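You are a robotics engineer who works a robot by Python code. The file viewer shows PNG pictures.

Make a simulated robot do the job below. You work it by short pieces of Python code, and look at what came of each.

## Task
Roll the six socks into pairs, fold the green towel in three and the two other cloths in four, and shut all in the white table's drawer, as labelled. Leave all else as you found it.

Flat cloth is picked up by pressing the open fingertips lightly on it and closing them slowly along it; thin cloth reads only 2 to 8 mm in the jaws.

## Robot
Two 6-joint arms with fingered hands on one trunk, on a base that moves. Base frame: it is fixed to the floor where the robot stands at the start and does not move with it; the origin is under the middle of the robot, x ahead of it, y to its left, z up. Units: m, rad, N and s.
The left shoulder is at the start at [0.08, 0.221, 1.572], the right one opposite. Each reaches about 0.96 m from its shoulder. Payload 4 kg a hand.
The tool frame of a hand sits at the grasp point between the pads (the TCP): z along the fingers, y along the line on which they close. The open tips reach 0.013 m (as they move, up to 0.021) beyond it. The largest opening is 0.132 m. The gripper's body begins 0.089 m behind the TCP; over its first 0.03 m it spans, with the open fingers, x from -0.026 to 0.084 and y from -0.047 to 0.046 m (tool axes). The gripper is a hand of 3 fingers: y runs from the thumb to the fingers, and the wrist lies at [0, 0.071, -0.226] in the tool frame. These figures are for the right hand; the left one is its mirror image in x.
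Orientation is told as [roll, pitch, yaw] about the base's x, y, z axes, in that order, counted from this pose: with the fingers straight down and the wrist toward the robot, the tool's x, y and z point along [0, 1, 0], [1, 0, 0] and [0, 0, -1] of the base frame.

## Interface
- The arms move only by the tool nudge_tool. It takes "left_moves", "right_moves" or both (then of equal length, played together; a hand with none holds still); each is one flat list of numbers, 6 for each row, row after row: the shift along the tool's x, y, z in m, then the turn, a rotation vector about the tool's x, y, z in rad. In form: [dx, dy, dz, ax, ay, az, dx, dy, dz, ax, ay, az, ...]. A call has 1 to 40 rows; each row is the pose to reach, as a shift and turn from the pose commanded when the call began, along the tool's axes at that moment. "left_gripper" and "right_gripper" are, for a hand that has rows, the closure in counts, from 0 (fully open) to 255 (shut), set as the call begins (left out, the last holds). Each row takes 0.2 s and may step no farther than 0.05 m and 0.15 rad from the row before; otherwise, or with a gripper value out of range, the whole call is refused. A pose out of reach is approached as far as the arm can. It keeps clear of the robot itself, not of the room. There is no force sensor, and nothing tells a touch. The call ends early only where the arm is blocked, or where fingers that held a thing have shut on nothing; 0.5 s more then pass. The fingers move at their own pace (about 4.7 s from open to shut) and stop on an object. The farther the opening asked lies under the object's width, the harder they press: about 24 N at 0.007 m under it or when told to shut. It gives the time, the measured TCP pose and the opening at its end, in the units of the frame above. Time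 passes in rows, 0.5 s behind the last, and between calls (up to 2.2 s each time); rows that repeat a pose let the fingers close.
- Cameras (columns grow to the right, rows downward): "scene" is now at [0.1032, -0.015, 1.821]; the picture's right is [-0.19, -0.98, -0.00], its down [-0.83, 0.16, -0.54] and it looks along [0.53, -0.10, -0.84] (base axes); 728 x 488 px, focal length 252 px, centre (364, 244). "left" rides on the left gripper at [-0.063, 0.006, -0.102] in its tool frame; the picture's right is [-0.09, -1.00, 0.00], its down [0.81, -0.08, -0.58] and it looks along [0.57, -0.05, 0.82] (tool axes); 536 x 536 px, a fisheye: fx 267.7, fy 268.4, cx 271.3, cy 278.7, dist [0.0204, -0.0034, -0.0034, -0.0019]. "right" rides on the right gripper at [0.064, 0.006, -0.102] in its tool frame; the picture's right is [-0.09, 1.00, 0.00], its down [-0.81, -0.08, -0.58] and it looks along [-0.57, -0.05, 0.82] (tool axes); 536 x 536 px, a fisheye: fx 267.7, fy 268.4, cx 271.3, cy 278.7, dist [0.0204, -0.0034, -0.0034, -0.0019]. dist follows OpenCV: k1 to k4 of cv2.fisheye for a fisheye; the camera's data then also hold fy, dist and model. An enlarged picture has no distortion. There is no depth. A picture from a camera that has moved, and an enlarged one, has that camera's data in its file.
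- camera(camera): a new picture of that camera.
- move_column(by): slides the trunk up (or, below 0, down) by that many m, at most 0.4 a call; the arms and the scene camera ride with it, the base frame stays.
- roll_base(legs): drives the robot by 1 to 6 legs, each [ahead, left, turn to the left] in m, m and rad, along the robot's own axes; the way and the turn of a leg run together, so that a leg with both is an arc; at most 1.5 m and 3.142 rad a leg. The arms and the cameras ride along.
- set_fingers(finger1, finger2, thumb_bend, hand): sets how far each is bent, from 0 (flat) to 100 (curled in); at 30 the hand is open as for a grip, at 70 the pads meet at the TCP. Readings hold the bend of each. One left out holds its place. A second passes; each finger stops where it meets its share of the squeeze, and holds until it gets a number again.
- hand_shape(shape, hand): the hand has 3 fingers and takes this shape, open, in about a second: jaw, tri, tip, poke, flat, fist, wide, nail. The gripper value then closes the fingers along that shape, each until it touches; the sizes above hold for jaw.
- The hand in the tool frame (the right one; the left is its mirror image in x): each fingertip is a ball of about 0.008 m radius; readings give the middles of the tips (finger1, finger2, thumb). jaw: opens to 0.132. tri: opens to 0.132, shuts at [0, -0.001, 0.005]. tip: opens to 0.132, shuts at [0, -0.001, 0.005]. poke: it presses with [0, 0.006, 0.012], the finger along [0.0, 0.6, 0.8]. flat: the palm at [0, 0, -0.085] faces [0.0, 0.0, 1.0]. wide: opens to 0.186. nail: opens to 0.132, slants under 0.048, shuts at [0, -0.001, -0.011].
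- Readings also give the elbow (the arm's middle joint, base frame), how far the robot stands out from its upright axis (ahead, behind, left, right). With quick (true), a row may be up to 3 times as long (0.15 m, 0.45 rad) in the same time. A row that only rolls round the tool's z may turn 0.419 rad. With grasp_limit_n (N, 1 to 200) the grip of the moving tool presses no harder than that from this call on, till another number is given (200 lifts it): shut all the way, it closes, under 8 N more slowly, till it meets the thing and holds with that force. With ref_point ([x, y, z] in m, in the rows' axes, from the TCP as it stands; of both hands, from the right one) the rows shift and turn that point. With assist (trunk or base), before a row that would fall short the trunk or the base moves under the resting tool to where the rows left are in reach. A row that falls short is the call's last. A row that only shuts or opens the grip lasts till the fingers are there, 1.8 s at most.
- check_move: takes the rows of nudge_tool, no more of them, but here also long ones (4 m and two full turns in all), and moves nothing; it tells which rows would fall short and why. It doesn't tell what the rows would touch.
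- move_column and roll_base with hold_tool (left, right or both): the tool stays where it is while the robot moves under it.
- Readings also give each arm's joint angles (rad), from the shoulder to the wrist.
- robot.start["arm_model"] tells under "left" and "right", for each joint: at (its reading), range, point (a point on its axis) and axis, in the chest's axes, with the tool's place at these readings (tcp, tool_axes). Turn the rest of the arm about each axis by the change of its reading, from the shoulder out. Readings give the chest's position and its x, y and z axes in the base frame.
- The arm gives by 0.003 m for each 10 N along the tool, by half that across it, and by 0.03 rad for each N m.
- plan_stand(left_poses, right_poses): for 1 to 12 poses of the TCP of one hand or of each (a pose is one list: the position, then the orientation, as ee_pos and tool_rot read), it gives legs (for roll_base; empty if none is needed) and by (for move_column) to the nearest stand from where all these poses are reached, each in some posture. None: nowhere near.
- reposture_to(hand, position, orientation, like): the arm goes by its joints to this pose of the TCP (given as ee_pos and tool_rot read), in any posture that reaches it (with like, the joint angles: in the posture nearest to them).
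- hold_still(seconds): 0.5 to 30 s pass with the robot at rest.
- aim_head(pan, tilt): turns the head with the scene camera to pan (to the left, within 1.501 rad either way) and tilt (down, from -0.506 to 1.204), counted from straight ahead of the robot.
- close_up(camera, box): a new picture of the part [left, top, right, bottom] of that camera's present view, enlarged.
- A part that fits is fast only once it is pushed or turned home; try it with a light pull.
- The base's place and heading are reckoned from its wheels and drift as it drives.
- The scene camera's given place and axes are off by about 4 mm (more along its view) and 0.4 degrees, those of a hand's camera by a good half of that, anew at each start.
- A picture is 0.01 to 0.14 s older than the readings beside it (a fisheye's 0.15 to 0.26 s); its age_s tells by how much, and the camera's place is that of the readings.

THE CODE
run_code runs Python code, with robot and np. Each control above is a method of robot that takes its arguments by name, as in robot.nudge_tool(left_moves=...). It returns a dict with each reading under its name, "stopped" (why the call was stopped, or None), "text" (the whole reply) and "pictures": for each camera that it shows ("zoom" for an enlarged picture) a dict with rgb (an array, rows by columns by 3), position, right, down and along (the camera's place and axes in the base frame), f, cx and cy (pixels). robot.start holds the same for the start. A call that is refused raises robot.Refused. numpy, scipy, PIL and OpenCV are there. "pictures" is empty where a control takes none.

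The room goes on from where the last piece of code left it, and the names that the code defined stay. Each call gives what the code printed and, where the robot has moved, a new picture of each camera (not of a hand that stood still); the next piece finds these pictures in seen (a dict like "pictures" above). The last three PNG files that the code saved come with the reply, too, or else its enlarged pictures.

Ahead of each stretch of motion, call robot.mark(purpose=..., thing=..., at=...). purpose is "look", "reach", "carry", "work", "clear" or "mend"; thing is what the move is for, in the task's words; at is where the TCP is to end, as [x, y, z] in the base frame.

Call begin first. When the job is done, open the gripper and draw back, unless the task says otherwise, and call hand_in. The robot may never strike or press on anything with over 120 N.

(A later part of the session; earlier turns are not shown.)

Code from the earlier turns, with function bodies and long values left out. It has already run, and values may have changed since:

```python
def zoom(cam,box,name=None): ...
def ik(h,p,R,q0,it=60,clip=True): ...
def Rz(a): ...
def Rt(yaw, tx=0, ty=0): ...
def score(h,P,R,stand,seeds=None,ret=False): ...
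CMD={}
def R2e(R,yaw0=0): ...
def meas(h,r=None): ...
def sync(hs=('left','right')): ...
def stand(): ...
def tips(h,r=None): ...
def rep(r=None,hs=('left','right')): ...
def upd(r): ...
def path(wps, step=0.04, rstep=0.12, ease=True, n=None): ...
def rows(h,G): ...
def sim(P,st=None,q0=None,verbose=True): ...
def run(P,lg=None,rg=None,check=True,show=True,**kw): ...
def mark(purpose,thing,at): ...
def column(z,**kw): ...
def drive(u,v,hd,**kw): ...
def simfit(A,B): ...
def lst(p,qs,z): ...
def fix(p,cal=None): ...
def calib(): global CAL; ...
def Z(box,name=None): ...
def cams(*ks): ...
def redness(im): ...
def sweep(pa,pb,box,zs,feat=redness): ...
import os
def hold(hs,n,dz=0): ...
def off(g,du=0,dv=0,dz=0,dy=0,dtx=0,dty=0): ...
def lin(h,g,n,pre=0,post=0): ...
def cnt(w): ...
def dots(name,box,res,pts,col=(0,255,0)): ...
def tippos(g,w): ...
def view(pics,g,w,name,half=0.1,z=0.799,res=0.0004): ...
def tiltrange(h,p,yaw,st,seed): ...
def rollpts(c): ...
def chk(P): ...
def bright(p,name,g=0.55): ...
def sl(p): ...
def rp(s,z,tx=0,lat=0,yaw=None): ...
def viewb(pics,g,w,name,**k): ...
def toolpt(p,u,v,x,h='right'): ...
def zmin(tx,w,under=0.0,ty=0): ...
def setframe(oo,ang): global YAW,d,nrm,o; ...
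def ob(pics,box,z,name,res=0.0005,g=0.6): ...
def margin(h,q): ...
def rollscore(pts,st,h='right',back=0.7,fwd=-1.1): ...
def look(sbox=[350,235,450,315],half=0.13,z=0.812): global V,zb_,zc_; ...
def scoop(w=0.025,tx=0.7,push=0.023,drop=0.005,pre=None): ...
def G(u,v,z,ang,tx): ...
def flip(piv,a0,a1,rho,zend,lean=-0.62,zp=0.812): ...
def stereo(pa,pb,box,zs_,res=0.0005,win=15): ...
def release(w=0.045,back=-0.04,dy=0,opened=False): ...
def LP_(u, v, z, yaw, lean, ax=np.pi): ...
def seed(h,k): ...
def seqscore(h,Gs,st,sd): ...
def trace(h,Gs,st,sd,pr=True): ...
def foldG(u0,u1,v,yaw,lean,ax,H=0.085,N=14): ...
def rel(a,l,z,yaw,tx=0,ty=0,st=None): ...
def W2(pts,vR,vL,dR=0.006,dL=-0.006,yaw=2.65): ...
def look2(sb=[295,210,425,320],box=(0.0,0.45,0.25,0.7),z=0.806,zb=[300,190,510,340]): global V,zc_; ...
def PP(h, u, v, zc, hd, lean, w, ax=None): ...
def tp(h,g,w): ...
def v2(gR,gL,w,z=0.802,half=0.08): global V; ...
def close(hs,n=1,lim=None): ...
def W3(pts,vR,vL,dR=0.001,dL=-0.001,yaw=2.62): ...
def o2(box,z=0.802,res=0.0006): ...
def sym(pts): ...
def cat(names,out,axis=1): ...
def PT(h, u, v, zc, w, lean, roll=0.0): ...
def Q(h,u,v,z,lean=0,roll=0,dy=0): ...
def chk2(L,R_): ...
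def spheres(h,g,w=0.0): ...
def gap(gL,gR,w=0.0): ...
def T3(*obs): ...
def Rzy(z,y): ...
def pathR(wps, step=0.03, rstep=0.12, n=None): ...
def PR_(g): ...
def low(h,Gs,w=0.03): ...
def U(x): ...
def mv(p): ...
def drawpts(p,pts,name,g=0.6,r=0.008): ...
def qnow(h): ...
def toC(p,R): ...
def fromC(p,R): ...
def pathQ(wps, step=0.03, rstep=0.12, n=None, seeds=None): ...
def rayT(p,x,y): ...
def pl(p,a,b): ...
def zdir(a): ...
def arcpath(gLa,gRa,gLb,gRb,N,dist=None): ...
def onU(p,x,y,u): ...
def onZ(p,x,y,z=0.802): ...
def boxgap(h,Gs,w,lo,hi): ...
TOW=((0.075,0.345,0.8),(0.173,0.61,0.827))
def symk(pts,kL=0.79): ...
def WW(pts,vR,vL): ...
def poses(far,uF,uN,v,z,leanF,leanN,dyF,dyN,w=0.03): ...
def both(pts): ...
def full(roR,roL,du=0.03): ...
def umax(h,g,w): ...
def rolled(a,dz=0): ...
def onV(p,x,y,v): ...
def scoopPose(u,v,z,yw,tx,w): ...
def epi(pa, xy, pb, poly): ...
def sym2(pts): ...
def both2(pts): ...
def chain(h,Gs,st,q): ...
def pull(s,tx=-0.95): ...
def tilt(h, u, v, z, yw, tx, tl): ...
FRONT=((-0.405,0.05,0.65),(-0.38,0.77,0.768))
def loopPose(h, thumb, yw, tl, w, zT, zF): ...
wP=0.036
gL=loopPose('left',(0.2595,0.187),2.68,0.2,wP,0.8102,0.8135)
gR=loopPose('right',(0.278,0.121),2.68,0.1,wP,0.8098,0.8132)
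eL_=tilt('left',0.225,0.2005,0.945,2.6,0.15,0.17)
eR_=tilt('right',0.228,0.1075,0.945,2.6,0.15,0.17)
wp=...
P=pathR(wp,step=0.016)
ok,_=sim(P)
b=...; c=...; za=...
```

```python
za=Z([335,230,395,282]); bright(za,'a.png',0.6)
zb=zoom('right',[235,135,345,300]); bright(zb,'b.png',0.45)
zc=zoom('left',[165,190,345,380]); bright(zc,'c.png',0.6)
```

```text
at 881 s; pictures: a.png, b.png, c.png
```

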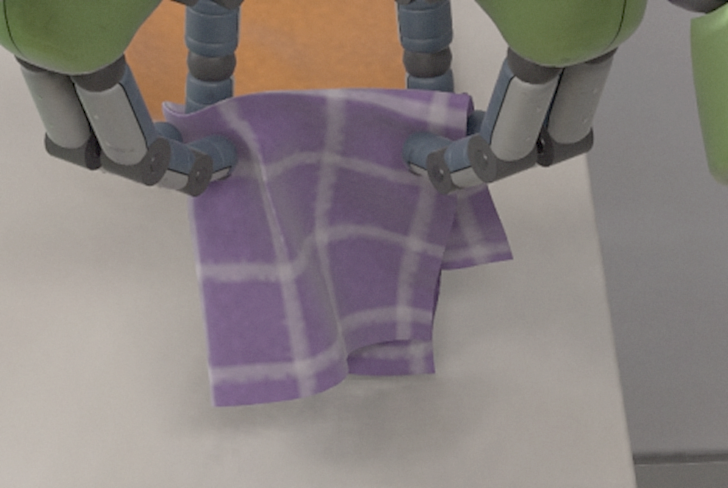

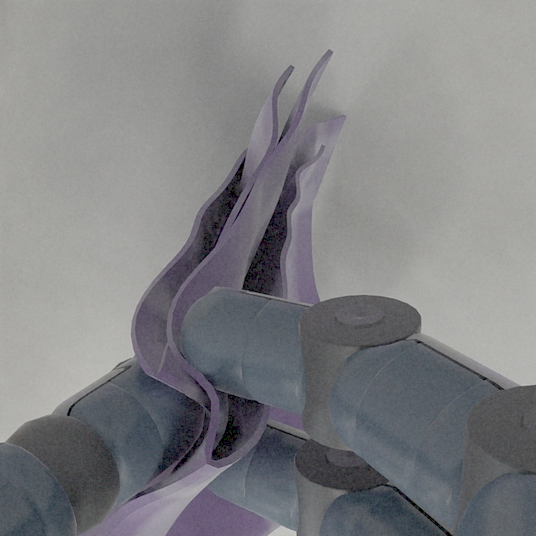

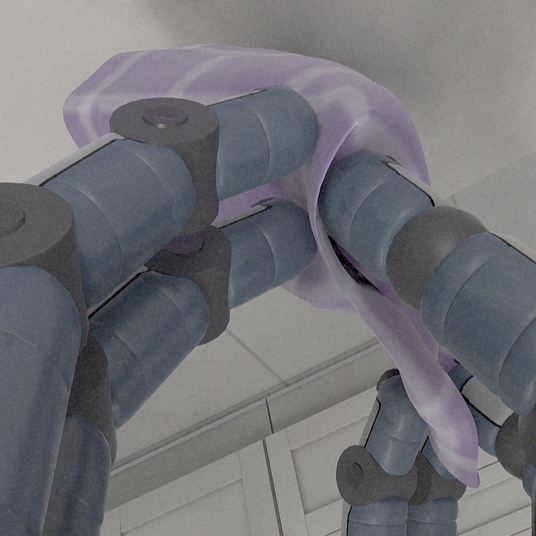

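```python
for a_ in((513,259),(435,373),(432,340)):
    print(a_,[(b_,)+T3((za,*a_),(zb,*b_)) for b_ in((292,66),(331,50),(345,115),(322,146))])
```

```text
(513, 259) [((292, 66), array([0.2365, 0.0823, 0.8479]), array([0.0064, 0.0064])), ((331, 50), array([0.2326, 0.079 , 0.8491]), array([0.0022, 0.0022])), ((345, 115), array([0.2235, 0.0822, 0.8628]), array([0.0044, 0.0044])), ((322, 146), array([0.2231, 0.0852, 0.8667]), array([0.0079, 0.0079]))]
(435, 373) [((292, 66), array([0.2357, 0.1099, 0.7687]), array([0.0049, 0.0049])), ((331, 50), array([0.23  , 0.105 , 0.7715]), array([0.001, 0.001])), ((345, 115), array([0.2172, 0.1089, 0.7925]), array([0.0022, 0.0022])), ((322, 146), array([0.2168, 0.1132, 0.7979]), array([0.0072, 0.0072]))]
(432, 340) [((292, 66), array([0.2379, 0.1081, 0.7858]), array([0.0008, 0.0008])), ((331, 50), array([0.2323, 0.1034, 0.7891]), array([0.0048, 0.0048])), ((345, 115), array([0.2204, 0.1071, 0.808 ]), array([0.0016, 0.0016])), ((322, 146), array([0.2201, 0.1113, 0.8126]), array([0.003, 0.003]))]
at 881 s; pictures: none, as the robot has not moved
```

```python
wp={'left':[off(CMD['left'],-0.03,0.003,0.03)],'right':[off(CMD['right'],-0.03,-0.003,0.03)]}
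P=path(wp,step=0.018); run(P,show=False)
mark('carry','purple cloth',(-0.07,0.35,0.975))
drive(-0.725,0.37,0.037); upd(robot.hold_still(seconds=0.5)); sync(); rep()
V=cams(); zd=Z([270,255,480,385]); bright(zd,'a.png',0.8)
```

```text
l [-0.0666  0.4169  0.9749  2.6277  0.236   0.15  ] err [0. 0. 0.] w 0.0 tipz [0.9647 0.9688 0.9727] bend [70.0, 70.0, 70.0] q [-0.21  0.45  1.71  0.4  -1.3   2.91]
r [-0.0639  0.3184  0.9749 -2.6343  0.234  -0.147 ] err [0. 0. 0.] w 0.0 tipz [0.9679 0.9681 0.9726] bend [71.0, 70.0, 71.0] q [-0.13  0.41  1.77  0.4  -1.32  2.92]
t 885.5 stand [-0.726  0.369  0.04   1.339]
at 886 s; pictures: scene, right, left, a.png
```

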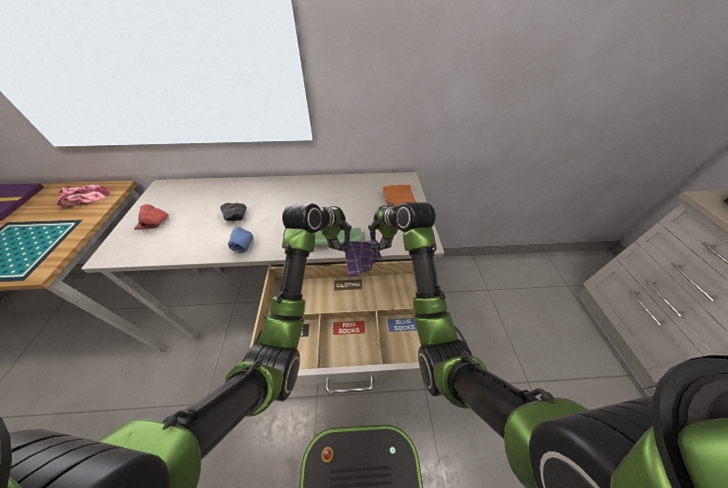

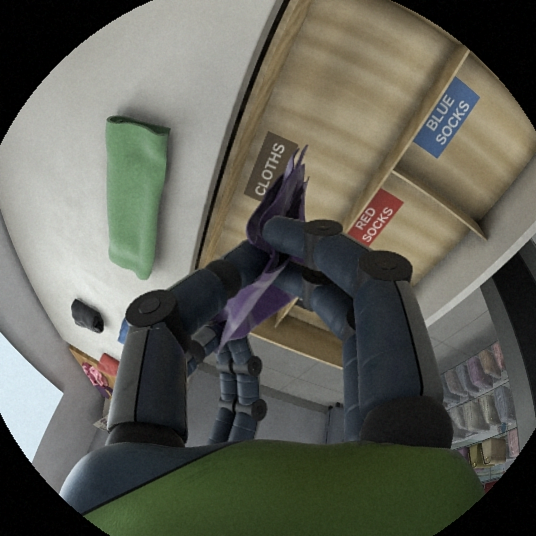

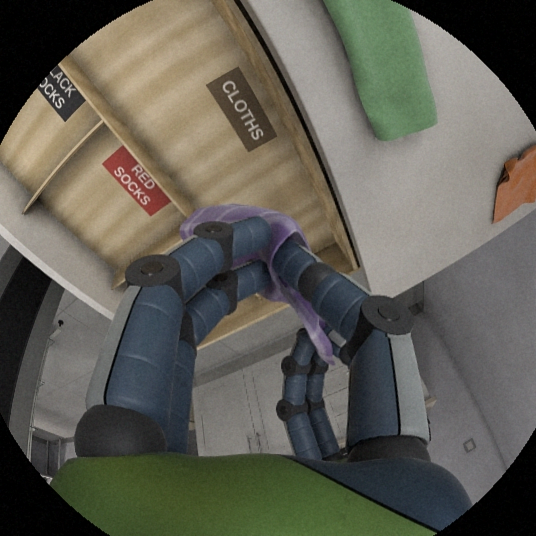

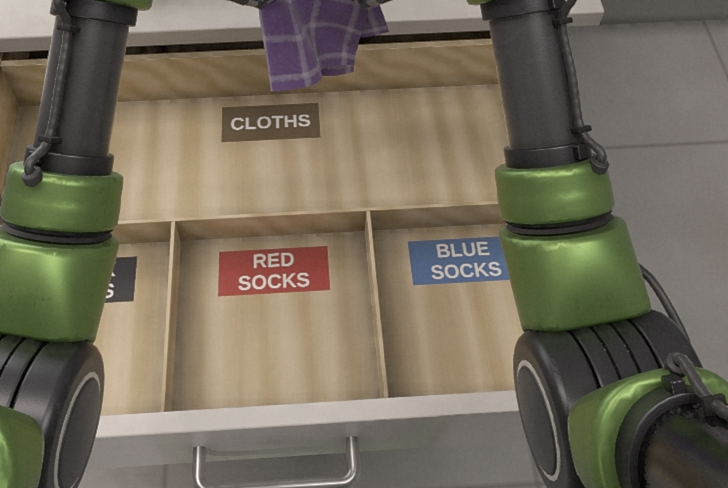

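```python
zl=zoom('left',[60,10,320,230]); zr=zoom('right',[220,10,480,250]); bright(zl,'c.png',0.8); bright(zr,'b.png',0.7)
ob(V['left'],(-0.3,0.08,0.25,0.78),0.658,'l.png',0.001,0.8); ob(V['right'],(-0.3,0.08,0.05,0.58),0.658,'r.png',0.001,0.7); cat(['l.png','r.png'],'h.png'); os.remove('l.png'); os.remove('r.png')
```

```text
at 886 s; pictures: c.png, b.png, h.png
```

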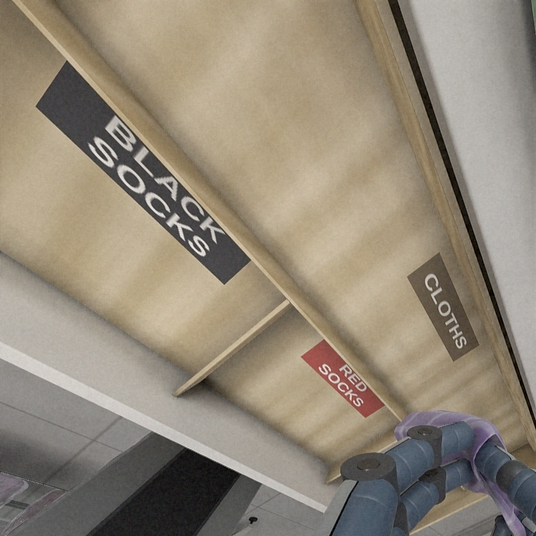

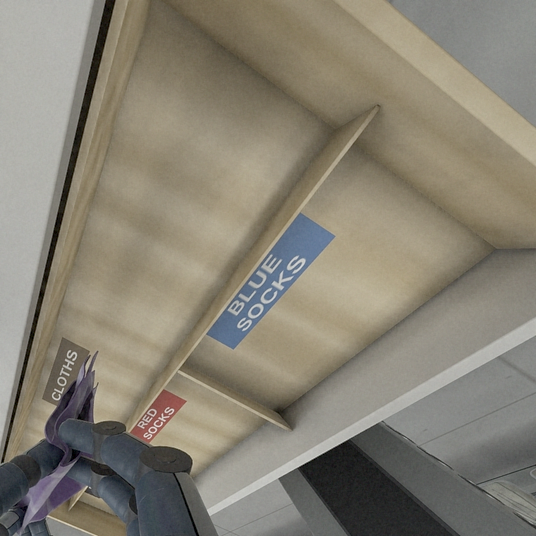

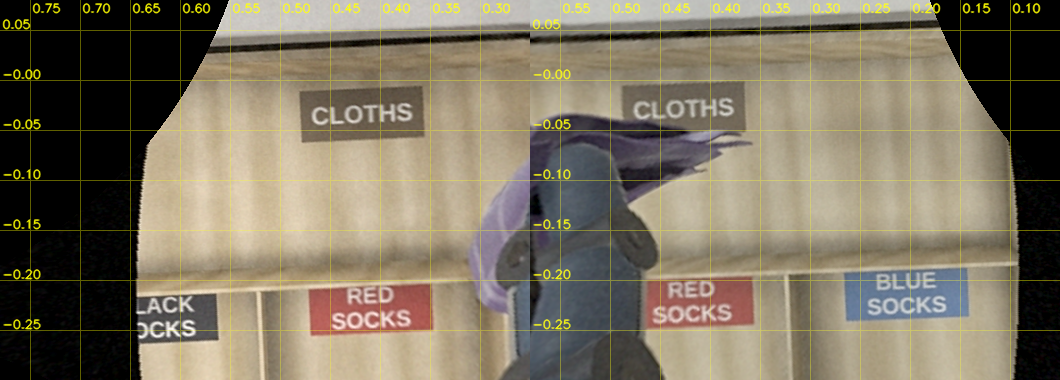

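```python
print('cloths label L',T3((zd,223,107),(zl,440,252)),T3((zd,222,141),(zl,407,277)),T3((zd,318,102),(zl,479,345)),T3((zd,319,137),(zl,453,362)))
print('cloths label R',T3((zd,318,102),(zr,62,337)),T3((zd,223,107),(zr,42,400)))
print('red label',T3((zd,218,296),(zl,301,358)),T3((zd,330,290),(zl,366,418)),T3((zd,330,290),(zr,186,402)))
print('divider top',T3((zd,173,220),(zl,292,298)),T3((zd,368,210),(zr,176,369)))
print('back wall foot',[onZ(zd,x,y,0.659) for x,y in((130,101),(440,87))],'divider foot front',[onZ(zd,x,y,0.659) for x,y in((200,240),(350,232))])
print('table edge',[onZ(V['left'],x,y,0.7995) for x,y in((283,60),(340,190))],[onZ(V['right'],x,y,0.7995) for x,y in((262,50),(212,180))])
print('back wall top',[onZ(zd,x,y,0.755) for x,y in((130,57),(440,44))],[onZ(zl,x,y,0.755) for x,y in((388,3),(480,280))])
```

```text
cloths label L (array([-0.0102,  0.4808,  0.663 ]), array([0.0007, 0.0007])) (array([-0.0616,  0.4785,  0.6675]), array([0.0006, 0.0006])) (array([-0.007 ,  0.3615,  0.6685]), array([0.001, 0.001])) (array([-0.0575,  0.3599,  0.6696]), array([0.0018, 0.0018]))
cloths label R (array([-0.003 ,  0.3637,  0.6632]), array([0.0018, 0.0018])) (array([-0.011 ,  0.4828,  0.6678]), array([0.0027, 0.0027]))
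red label (array([-0.2514,  0.4696,  0.6683]), array([0.0015, 0.0015])) (array([-0.2451,  0.3496,  0.6665]), array([0.0018, 0.0018])) (array([-0.2438,  0.354 ,  0.6642]), array([0.003, 0.003]))
divider top (array([-0.1849,  0.5193,  0.7118]), array([0.0011, 0.0011])) (array([-0.1741,  0.3105,  0.7098]), array([0.0018, 0.0018]))
back wall foot [array([0.0023, 0.6001, 0.659 ]), array([0.0196, 0.2054, 0.659 ])] divider foot front [array([-0.1841,  0.4967,  0.659 ]), array([-0.1764,  0.3272,  0.659 ])]
table edge [array([0.0139, 0.4752, 0.7995]), array([0.0219, 0.3136, 0.7995])] [array([0.0191, 0.2493, 0.7995]), array([0.0189, 0.4022, 0.7995])]
back wall top [array([0.0011, 0.5843, 0.755 ]), array([0.0167, 0.2157, 0.755 ])] [array([0.0059, 0.5922, 0.755 ]), array([0.0089, 0.4482, 0.755 ])]
at 886 s; pictures: none, as the robot has not moved
```

```python
import inspect
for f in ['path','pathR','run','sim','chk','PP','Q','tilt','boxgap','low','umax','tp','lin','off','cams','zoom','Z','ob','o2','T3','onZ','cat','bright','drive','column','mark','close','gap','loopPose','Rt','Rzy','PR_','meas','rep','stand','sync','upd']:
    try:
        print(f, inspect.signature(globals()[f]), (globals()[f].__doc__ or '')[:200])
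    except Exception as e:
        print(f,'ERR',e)
print(CMD)
print(stand())
```

```text
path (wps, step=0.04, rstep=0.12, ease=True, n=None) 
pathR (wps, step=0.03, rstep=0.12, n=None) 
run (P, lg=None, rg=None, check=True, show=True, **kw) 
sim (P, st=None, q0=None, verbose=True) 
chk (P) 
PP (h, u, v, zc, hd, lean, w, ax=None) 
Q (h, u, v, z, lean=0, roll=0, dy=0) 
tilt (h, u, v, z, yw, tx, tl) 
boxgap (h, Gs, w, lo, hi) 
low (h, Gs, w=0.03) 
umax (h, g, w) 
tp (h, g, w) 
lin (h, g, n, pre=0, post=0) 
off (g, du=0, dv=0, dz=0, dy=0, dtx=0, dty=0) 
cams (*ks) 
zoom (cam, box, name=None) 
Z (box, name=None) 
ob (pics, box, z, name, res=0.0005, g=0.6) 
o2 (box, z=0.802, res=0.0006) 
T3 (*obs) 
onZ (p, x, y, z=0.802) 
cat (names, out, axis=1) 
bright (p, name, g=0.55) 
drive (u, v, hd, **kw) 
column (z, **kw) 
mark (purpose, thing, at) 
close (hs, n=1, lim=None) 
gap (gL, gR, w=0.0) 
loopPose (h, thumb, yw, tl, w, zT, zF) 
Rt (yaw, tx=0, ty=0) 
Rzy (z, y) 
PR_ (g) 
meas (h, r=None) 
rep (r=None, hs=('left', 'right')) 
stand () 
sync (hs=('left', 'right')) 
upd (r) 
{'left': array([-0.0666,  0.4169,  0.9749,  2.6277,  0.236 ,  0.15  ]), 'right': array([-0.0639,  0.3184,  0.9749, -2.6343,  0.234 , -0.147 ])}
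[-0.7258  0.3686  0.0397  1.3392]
at 886 s; pictures: none, as the robot has not moved
```

```python
import dis
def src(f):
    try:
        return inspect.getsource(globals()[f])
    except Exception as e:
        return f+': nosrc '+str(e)
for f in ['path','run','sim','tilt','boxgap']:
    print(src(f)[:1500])
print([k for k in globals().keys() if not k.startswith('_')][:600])
```

```text
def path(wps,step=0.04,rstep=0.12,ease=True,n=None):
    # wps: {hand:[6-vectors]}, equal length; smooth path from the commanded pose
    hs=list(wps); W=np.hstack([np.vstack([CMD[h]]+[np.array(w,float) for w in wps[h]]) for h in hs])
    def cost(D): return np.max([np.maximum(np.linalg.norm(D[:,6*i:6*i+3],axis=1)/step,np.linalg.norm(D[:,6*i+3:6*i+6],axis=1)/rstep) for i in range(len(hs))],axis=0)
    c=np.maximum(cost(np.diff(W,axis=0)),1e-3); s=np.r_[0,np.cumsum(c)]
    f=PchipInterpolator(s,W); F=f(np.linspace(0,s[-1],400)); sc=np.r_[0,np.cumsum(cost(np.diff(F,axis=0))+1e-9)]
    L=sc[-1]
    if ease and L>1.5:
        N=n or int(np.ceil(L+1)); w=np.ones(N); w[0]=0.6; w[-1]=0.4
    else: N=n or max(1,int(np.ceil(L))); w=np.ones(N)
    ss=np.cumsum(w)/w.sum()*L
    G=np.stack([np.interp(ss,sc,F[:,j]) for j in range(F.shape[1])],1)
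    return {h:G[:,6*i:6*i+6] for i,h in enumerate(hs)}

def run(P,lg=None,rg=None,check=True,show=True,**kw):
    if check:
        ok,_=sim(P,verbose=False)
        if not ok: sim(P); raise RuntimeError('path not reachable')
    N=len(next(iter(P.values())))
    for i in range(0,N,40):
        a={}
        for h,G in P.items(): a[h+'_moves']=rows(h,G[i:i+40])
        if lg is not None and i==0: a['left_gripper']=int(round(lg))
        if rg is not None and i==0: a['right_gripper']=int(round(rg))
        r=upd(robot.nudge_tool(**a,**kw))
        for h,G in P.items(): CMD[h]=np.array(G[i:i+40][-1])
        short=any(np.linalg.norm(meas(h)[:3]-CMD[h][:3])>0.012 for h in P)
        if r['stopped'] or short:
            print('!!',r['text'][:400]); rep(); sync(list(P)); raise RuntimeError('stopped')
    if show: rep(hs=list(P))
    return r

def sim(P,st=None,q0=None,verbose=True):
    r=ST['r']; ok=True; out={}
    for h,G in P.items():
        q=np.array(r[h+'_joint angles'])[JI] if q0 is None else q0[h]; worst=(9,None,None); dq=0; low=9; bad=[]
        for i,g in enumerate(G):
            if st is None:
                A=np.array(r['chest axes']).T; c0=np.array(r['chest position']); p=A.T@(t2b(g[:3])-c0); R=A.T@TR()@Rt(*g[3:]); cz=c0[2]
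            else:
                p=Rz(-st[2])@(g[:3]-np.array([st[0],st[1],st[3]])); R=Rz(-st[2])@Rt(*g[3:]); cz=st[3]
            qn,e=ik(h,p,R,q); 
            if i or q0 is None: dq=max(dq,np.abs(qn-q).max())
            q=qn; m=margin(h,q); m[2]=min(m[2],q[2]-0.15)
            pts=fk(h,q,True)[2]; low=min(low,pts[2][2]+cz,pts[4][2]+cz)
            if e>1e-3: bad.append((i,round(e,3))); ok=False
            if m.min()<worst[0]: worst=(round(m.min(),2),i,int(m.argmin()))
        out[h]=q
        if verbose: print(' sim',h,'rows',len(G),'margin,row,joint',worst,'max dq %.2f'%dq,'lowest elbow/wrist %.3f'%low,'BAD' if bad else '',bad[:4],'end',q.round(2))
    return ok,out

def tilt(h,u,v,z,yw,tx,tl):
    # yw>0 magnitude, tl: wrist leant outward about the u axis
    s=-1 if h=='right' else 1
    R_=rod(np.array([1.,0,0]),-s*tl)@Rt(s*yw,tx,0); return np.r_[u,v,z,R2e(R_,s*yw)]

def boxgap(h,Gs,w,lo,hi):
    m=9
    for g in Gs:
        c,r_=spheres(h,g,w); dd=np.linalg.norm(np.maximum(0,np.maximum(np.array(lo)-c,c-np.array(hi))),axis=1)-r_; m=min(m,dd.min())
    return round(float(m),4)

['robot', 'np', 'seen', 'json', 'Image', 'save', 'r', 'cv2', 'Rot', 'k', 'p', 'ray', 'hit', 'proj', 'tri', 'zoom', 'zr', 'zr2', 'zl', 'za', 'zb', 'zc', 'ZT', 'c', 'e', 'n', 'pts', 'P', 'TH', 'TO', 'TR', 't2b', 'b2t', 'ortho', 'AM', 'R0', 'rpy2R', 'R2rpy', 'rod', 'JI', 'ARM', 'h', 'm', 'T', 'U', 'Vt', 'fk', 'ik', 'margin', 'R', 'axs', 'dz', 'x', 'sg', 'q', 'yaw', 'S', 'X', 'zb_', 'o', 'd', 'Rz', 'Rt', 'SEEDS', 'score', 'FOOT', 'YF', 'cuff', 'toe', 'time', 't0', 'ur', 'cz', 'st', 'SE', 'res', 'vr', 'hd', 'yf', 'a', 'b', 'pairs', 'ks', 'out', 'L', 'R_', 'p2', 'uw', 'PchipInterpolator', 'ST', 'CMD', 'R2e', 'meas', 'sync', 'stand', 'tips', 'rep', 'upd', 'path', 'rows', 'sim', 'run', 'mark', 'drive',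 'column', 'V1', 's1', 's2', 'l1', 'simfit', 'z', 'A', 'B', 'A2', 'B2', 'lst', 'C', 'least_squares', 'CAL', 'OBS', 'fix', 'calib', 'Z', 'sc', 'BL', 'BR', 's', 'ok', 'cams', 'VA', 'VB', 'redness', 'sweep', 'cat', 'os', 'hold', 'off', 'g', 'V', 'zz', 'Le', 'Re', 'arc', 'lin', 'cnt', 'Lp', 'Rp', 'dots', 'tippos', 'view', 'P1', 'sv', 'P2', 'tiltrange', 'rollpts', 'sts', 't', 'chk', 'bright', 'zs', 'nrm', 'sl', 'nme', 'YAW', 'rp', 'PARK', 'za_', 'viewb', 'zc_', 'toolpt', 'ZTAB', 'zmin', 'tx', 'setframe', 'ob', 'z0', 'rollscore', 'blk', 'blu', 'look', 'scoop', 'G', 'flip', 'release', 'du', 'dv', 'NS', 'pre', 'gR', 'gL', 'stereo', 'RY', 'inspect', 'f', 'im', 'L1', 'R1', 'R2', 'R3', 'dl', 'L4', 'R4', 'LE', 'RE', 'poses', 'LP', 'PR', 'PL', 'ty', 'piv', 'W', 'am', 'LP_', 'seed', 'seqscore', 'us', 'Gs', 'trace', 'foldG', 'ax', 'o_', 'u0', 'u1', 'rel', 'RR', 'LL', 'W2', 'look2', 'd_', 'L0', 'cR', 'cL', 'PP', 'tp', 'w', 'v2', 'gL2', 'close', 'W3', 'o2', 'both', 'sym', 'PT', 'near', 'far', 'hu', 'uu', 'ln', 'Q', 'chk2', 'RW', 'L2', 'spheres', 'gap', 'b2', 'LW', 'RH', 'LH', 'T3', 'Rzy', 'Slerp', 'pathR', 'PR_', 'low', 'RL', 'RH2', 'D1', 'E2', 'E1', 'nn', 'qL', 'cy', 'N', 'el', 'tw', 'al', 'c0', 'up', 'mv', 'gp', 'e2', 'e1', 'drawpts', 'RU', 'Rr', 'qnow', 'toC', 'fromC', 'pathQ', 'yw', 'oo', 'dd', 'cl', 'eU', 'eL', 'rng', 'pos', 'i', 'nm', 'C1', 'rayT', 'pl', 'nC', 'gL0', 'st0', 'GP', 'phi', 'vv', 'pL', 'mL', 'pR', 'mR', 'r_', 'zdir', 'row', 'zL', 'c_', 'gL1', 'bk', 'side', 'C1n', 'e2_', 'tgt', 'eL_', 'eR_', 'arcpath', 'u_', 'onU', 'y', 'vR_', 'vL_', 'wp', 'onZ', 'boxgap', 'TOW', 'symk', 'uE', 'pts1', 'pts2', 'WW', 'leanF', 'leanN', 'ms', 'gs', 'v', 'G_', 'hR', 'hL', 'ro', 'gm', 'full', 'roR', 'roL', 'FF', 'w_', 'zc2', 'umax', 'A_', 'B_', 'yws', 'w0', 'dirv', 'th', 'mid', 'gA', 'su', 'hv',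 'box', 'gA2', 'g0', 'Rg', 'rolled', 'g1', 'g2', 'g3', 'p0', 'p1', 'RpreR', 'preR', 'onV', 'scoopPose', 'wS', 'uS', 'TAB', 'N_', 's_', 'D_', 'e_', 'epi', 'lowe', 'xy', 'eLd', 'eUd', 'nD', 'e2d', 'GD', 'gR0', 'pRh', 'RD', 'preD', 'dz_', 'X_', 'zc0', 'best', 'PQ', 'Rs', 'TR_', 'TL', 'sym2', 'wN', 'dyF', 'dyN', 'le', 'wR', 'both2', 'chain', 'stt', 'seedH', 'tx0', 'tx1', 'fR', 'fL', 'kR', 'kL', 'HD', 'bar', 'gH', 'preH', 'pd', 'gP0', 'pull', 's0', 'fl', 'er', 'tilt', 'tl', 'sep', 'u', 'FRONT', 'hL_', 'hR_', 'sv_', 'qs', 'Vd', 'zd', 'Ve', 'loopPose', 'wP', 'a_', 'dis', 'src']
at 886 s; pictures: none, as the robot has not moved
```

```python
V=cams('scene','left','right')
print(type(V), V.keys() if hasattr(V,'keys') else len(V))
from PIL import Image
for k in ['scene','left','right']:
    p=V[k] if hasattr(V,'keys') else None
    Image.fromarray(p['rgb']).save(f'{k}.png')
```

```text
<class 'dict'> dict_keys(['scene', 'left', 'right'])
at 886 s; pictures: scene.png, left.png, right.png
```

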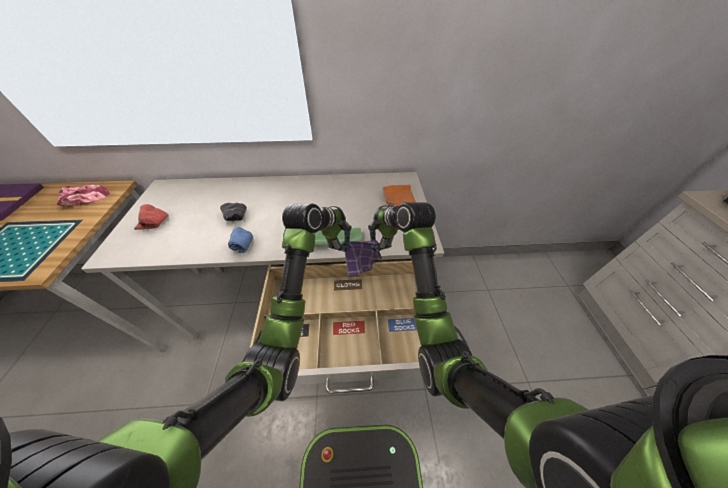

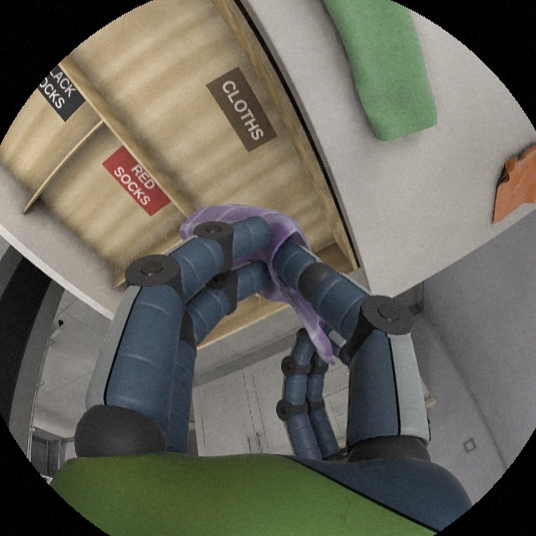

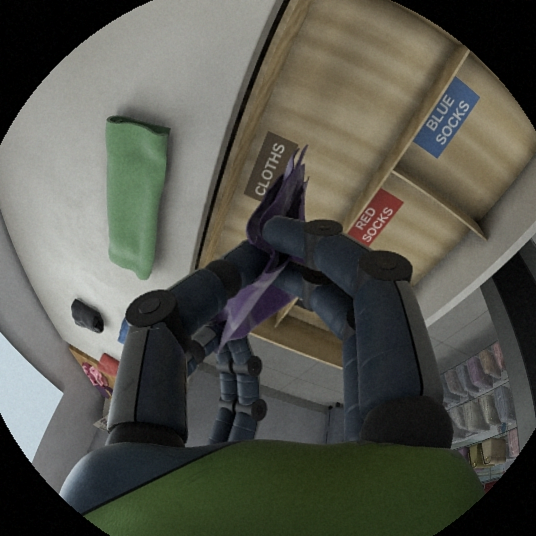

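```python
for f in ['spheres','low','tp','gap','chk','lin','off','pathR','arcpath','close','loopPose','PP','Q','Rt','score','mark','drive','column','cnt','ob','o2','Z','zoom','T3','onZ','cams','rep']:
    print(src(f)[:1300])
print('TOW',TOW,'FRONT',FRONT)
z1=Z([325,215,405,295],'z1.png')
```

```text
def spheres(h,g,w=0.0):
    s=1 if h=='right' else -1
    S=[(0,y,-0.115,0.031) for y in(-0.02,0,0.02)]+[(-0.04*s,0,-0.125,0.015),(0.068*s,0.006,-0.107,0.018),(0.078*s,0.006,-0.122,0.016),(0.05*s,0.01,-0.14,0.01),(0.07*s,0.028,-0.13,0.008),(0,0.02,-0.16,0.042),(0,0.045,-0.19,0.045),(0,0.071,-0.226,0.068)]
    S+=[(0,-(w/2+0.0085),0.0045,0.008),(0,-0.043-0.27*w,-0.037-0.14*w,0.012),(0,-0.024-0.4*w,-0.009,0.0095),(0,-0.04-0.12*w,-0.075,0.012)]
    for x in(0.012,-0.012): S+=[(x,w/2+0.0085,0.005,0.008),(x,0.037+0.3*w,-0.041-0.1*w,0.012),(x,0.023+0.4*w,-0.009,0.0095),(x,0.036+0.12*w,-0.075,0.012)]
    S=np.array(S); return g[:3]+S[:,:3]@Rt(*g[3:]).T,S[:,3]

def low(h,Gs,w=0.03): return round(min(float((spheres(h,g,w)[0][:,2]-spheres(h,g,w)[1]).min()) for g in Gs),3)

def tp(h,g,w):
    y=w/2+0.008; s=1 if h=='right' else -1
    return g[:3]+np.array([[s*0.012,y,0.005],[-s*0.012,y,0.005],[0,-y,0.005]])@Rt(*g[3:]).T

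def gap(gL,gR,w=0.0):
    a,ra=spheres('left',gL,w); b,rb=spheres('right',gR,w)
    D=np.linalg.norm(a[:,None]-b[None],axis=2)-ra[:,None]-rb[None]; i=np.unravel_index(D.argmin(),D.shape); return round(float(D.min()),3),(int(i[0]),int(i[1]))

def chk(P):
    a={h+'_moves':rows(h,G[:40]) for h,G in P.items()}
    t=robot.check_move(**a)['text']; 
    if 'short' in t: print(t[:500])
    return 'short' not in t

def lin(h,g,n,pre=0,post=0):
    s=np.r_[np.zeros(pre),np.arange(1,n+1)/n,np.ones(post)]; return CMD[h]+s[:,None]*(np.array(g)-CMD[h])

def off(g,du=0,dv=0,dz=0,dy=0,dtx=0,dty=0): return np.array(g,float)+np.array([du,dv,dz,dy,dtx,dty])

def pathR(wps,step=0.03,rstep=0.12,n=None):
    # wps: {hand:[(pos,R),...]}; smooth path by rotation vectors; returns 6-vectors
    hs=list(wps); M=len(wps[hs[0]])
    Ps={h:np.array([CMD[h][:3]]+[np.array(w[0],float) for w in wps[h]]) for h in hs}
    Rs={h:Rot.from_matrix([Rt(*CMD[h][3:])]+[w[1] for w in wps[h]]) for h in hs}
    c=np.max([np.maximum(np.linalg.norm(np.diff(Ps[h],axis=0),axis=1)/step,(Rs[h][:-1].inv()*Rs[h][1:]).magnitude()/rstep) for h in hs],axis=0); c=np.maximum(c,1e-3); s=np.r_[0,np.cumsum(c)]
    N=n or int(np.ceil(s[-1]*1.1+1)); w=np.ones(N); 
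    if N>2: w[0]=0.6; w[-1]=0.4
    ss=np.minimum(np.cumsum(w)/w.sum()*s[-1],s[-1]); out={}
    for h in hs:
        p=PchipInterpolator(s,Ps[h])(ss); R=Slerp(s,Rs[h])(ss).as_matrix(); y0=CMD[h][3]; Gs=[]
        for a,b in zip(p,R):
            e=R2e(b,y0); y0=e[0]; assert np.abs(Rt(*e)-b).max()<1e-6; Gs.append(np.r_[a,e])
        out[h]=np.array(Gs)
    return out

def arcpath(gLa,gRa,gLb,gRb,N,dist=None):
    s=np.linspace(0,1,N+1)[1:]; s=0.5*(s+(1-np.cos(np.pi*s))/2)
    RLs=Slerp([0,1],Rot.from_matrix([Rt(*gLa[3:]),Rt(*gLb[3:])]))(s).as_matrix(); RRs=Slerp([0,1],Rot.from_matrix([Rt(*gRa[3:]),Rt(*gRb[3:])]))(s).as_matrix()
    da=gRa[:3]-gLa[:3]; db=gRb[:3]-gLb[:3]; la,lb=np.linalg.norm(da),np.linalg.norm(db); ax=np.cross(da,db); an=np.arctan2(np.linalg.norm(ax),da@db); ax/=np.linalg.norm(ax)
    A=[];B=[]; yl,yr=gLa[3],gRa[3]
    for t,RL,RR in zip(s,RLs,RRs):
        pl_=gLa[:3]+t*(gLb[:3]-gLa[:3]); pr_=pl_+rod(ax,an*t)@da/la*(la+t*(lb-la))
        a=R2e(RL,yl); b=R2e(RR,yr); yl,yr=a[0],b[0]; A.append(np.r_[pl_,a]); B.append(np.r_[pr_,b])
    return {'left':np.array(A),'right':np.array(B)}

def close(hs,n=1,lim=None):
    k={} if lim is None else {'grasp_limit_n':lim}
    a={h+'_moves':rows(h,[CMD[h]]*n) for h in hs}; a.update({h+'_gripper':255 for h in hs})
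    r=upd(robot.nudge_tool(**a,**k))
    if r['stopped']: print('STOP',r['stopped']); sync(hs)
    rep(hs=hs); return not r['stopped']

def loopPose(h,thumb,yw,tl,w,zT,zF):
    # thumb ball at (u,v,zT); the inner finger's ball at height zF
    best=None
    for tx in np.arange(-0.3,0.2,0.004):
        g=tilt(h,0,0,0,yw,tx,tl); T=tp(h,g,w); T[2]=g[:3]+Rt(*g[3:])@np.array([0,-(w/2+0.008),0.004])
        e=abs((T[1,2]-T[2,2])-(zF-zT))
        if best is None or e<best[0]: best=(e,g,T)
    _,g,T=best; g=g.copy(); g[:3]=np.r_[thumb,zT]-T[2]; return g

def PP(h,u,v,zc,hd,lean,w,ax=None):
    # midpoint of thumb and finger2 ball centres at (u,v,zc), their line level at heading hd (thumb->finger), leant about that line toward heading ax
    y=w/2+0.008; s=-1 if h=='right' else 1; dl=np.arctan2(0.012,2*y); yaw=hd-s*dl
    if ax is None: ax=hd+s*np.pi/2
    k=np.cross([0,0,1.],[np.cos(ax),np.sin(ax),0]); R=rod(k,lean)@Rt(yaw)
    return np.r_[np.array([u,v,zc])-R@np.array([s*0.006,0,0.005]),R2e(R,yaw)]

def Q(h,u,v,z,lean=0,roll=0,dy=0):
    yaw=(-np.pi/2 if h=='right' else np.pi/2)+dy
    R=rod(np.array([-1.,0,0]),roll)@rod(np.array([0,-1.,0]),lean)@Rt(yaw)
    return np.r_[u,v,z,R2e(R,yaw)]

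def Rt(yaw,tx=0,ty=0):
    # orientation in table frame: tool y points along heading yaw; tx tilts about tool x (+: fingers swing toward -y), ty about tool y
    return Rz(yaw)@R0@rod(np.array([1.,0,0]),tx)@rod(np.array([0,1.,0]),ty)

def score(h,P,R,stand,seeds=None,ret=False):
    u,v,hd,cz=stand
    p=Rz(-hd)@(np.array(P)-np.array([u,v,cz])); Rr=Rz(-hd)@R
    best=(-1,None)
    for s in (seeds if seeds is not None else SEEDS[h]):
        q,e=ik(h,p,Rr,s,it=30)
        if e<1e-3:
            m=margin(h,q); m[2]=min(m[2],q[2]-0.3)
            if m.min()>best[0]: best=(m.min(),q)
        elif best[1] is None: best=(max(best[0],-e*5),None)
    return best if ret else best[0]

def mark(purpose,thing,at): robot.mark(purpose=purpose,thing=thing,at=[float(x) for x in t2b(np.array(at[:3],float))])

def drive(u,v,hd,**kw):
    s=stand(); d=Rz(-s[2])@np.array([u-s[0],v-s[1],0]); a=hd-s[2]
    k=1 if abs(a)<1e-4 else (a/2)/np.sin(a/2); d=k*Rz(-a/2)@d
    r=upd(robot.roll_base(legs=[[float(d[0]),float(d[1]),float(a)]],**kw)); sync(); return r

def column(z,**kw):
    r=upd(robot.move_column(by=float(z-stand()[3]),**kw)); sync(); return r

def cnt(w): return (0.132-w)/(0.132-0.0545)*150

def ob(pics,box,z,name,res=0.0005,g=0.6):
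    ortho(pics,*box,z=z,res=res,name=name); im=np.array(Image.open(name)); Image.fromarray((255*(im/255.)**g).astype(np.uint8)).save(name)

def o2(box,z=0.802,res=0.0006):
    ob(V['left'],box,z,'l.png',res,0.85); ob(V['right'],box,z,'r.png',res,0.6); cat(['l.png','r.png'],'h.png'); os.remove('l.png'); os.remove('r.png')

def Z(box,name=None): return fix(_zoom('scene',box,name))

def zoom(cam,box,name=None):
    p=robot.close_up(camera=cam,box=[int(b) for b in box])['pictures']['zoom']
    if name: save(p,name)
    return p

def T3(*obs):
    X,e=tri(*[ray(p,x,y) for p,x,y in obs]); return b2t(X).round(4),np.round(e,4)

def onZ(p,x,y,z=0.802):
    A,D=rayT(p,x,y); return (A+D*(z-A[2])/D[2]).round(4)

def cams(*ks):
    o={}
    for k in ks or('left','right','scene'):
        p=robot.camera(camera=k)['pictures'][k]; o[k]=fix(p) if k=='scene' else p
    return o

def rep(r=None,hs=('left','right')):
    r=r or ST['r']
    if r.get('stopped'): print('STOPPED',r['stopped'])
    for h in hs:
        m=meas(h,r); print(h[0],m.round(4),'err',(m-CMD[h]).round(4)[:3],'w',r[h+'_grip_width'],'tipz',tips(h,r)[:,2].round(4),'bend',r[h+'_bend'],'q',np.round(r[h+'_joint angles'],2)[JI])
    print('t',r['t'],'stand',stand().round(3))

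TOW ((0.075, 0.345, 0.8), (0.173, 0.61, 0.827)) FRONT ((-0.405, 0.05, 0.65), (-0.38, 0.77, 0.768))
at 886 s; pictures: z1.png
```

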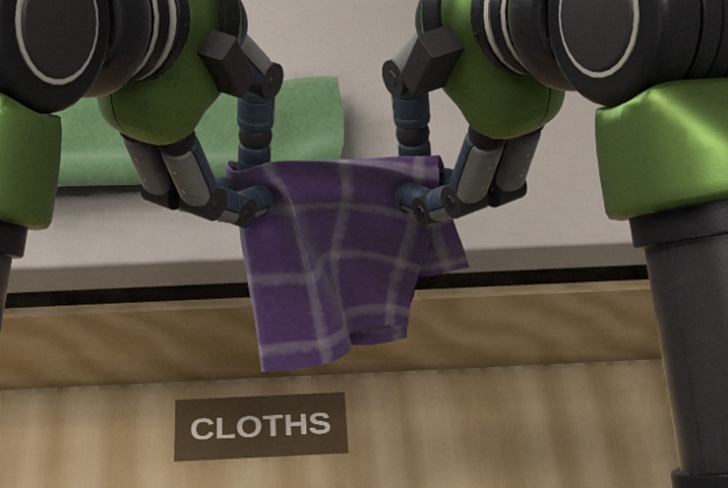

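```python
za=zoom('right',[200,130,400,360],'za.png'); zb=zoom('left',[165,180,365,390],'zb.png')
bright(za,'za.png',0.6); bright(zb,'zb.png',0.9)
cat(['za.png','zb.png'],'h.png'); os.remove('za.png'); os.remove('zb.png')
z1=Z([340,232,390,282],'z1.png'); bright(z1,'z1.png',0.6)
```

```text
at 886 s; pictures: h.png, z1.png
```

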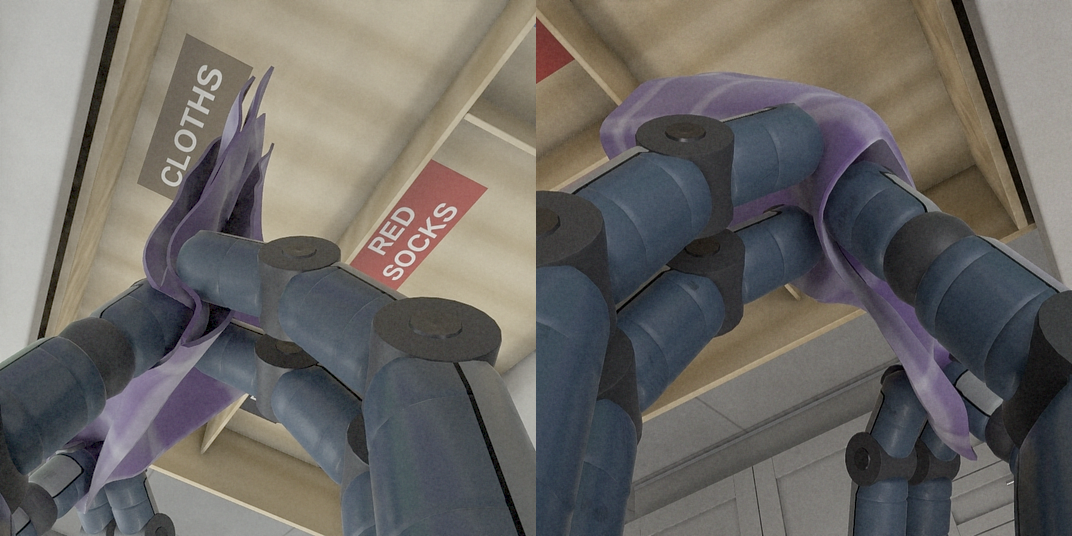

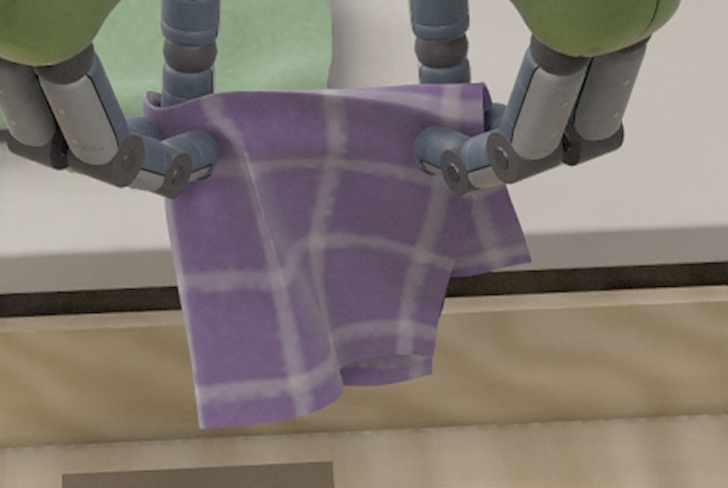

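```python
def f2t(u,v): # furniture-aligned u at given v
    return u-0.037*(v-0.42)
def drgap(h,Gs,w):
    out={}
    B={'back':((0.009,0.05,0.6),(0.03,0.78,0.757)),'top':((0.016,0.02,0.773),(0.6,1.43,0.801)),'div':((-0.184,0.08,0.6),(-0.176,0.75,0.712)),
       'floor':((-0.4,0.08,0.6),(0.02,0.75,0.666)),'sideR':((-0.4,0.08,0.6),(0.02,0.10,0.753)),'sideL':((-0.4,0.733,0.6),(0.02,0.753,0.753)),
       'front':((-0.405,0.05,0.6),(-0.383,0.77,0.767)),'d1':((-0.385,0.305,0.6),(-0.18,0.315,0.712)),'d2':((-0.385,0.515,0.6),(-0.18,0.525,0.712))}
    for k,(lo,hi) in B.items():
        m=9
        for g in Gs:
            c,r_=spheres(h,g,w); c=c.copy(); c[:,0]+=0.037*(c[:,1]-0.42)
            if k in('sideR','sideL','d1','d2'): c[:,1]-=0.037*(c[:,0]+0.18)
            dd=np.linalg.norm(np.maximum(0,np.maximum(np.array(lo)-c,c-np.array(hi))),axis=1)-r_; m=min(m,dd.min())
        out[k]=round(float(m),3)
    return out
def two(u,v,z,tx,sep=0.099,yw=2.6,tl=0.17):
    Rf=Rz(0.037); o_={}
    for h,s in(('left',1),('right',-1)):
        g=tilt(h,0,s*sep/2,0,yw,tx,tl); p=Rf@g[:3]+np.array([f2t(u,v),v,z]); R_=Rf@Rt(*g[3:]); o_[h]=np.r_[p,R2e(R_,g[3])]
    return o_
print(two(-0.067,0.368,0.975,0.15))
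for u in(-0.055,-0.045,-0.035):
  for tx in(0.0,0.15,0.3,0.45):
    T_=two(u,0.39,0.685,tx)
    a=drgap('left',[T_['left']],0.0); b=drgap('right',[T_['right']],0.0); a2=drgap('left',[T_['left']],0.02)
    ok,qs=sim({h:np.array([T_[h]]) for h in T_},verbose=False)
    print(u,tx,'back',a['back'],b['back'],a2['back'],'top',a['top'],b['top'],'floor',a['floor'],'ok',ok,[round(min(margin(h,qs[h])),2) for h in qs],gap(T_['left'],T_['right'],0.02))
```

```text
{'left': array([-0.0669,  0.4175,  0.975 ,  2.6658,  0.2357,  0.1497]), 'right': array([-0.0632,  0.3185,  0.975 , -2.5918,  0.2357, -0.1497])}
-0.055 0.0 back 0.015 0.015 0.01 top 0.02 0.02 floor 0.004 ok True [np.float64(0.53), np.float64(0.55)] (0.039, (12, 12))
-0.055 0.15 back 0.02 0.02 0.016 top 0.035 0.035 floor 0.002 ok True [np.float64(0.68), np.float64(0.71)] (0.048, (12, 12))
-0.055 0.3 back 0.026 0.026 0.022 top 0.045 0.045 floor 0.001 ok True [np.float64(0.78), np.float64(0.78)] (0.058, (12, 12))
-0.055 0.45 back 0.033 0.033 0.029 top 0.05 0.05 floor 0.001 ok True [np.float64(0.73), np.float64(0.73)] (0.062, (13, 13))
-0.045 0.0 back 0.005 0.005 0.0 top 0.01 0.01 floor 0.004 ok True [np.float64(0.57), np.float64(0.59)] (0.039, (12, 12))
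-0.045 0.15 back 0.01 0.01 0.006 top 0.025 0.025 floor 0.002 ok True [np.float64(0.72), np.float64(0.75)] (0.048, (12, 12))
-0.045 0.3 back 0.016 0.016 0.012 top 0.035 0.035 floor 0.001 ok True [np.float64(0.82), np.float64(0.82)] (0.058, (12, 12))
-0.045 0.45 back 0.023 0.023 0.019 top 0.042 0.042 floor 0.001 ok True [np.float64(0.77), np.float64(0.77)] (0.062, (13, 13))
-0.035 0.0 back -0.005 -0.005 -0.01 top -0.0 -0.0 floor 0.004 ok True [np.float64(0.52), np.float64(0.54)] (0.039, (12, 12))
-0.035 0.15 back 0.0 0.0 -0.004 top 0.015 0.015 floor 0.002 ok True [np.float64(0.69), np.float64(0.7)] (0.048, (12, 12))
-0.035 0.3 back 0.006 0.006 0.002 top 0.025 0.025 floor 0.001 ok True [np.float64(0.77), np.float64(0.77)] (0.058, (12, 12))
-0.035 0.45 back 0.013 0.013 0.009 top 0.035 0.035 floor 0.001 ok True [np.float64(0.77), np.float64(0.78)] (0.062, (13, 13))
at 886 s; pictures: none, as the robot has not moved
```

```python
vc=0.378
W_=[two(-0.15,0.372,0.93,0.15),two(-0.205,vc,0.86,0.15),two(-0.212,vc,0.812,0.15),two(-0.18,vc,0.785,0.15),two(-0.14,vc,0.768,0.12),two(-0.105,vc,0.745,0.1),two(-0.075,vc,0.72,0.1),two(-0.052,vc,0.698,0.12)]
Pa=path({h:[w[h] for w in W_[:3]] for h in('left','right')},step=0.03)
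sv_={h:CMD[h].copy() for h in CMD}
for h in CMD: CMD[h]=Pa[h][-1]
Pb=path({h:[w[h] for w in W_[3:]] for h in('left','right')},step=0.016)
for h in CMD: CMD[h]=sv_[h]
P={h:np.vstack([Pa[h],Pb[h]]) for h in Pa}
ok,_=sim(P); print(chk(P))
for h in P: print(drgap(h,P[h],0.0))
print(len(P['left']))
if ok:
    mark('carry','purple cloth',W_[-1]['left'])
    run(P)
    V=cams(); z1=Z([325,250,405,330],'z1.png')
```

```text
sim left rows 23 margin,row,joint (np.float64(0.04), 2, 5) max dq 0.10 lowest elbow/wrist 0.904  [] end [-0.2   0.45  0.89  0.69 -0.59  2.43]
 sim right rows 23 margin,row,joint (np.float64(0.09), 0, 5) max dq 0.10 lowest elbow/wrist 0.904  [] end [-0.13  0.43  0.92  0.73 -0.64  2.36]
True
{'back': 0.016, 'top': 0.029, 'div': 0.048, 'floor': 0.016, 'sideR': 0.298, 'sideL': 0.201, 'front': 0.138, 'd1': 0.111, 'd2': 0.082}
{'back': 0.016, 'top': 0.029, 'div': 0.048, 'floor': 0.016, 'sideR': 0.121, 'sideL': 0.384, 'front': 0.138, 'd1': 0.051, 'd2': 0.182}
23
l [-0.0524  0.4273  0.6978  2.6587  0.204   0.15  ] err [-0.0001 -0.0002 -0.0002] w 0.0 tipz [0.6878 0.6918 0.6952] bend [70.0, 70.0, 70.0] q [-0.2   0.44  0.91  0.68 -0.6   2.44]
r [-0.0484  0.3288  0.6977 -2.5873  0.202  -0.147 ] err [ 0.0002  0.0003 -0.0003] w 0.0 tipz [0.6909 0.6911 0.6952] bend [71.0, 70.0, 71.0] q [-0.14  0.42  0.94  0.72 -0.65  2.38]
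t 890.8 stand [-0.726  0.369  0.04   1.339]
at 891 s; pictures: scene, right, left, z1.png
```

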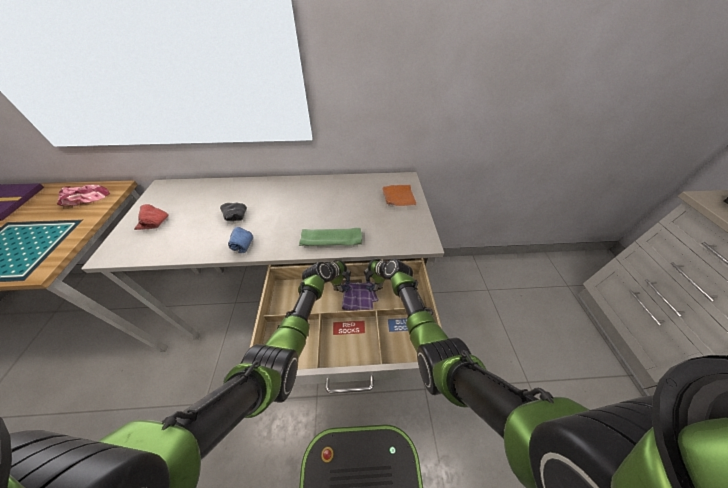

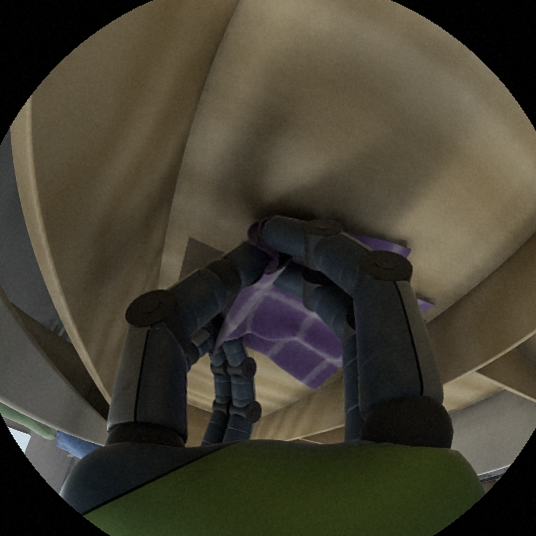

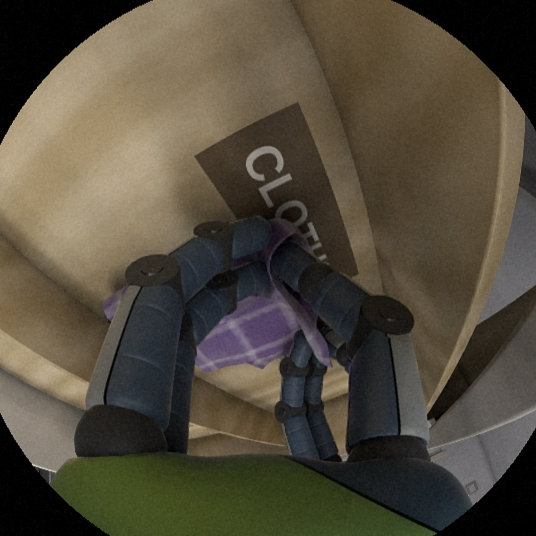

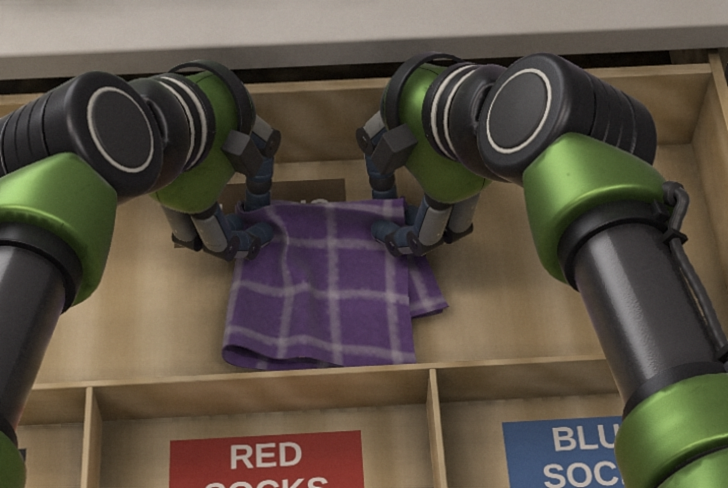

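```python
z1=Z([338,275,386,315],'z1.png'); bright(z1,'z1.png',0.6)
za=zoom('right',[215,190,445,400],'za.png'); zb=zoom('left',[95,190,345,400],'zb.png')
bright(za,'za.png',0.5); bright(zb,'zb.png',0.7)
cat(['za.png','zb.png'],'h.png'); os.remove('za.png'); os.remove('zb.png')
```

```text
at 891 s; pictures: z1.png, h.png
```

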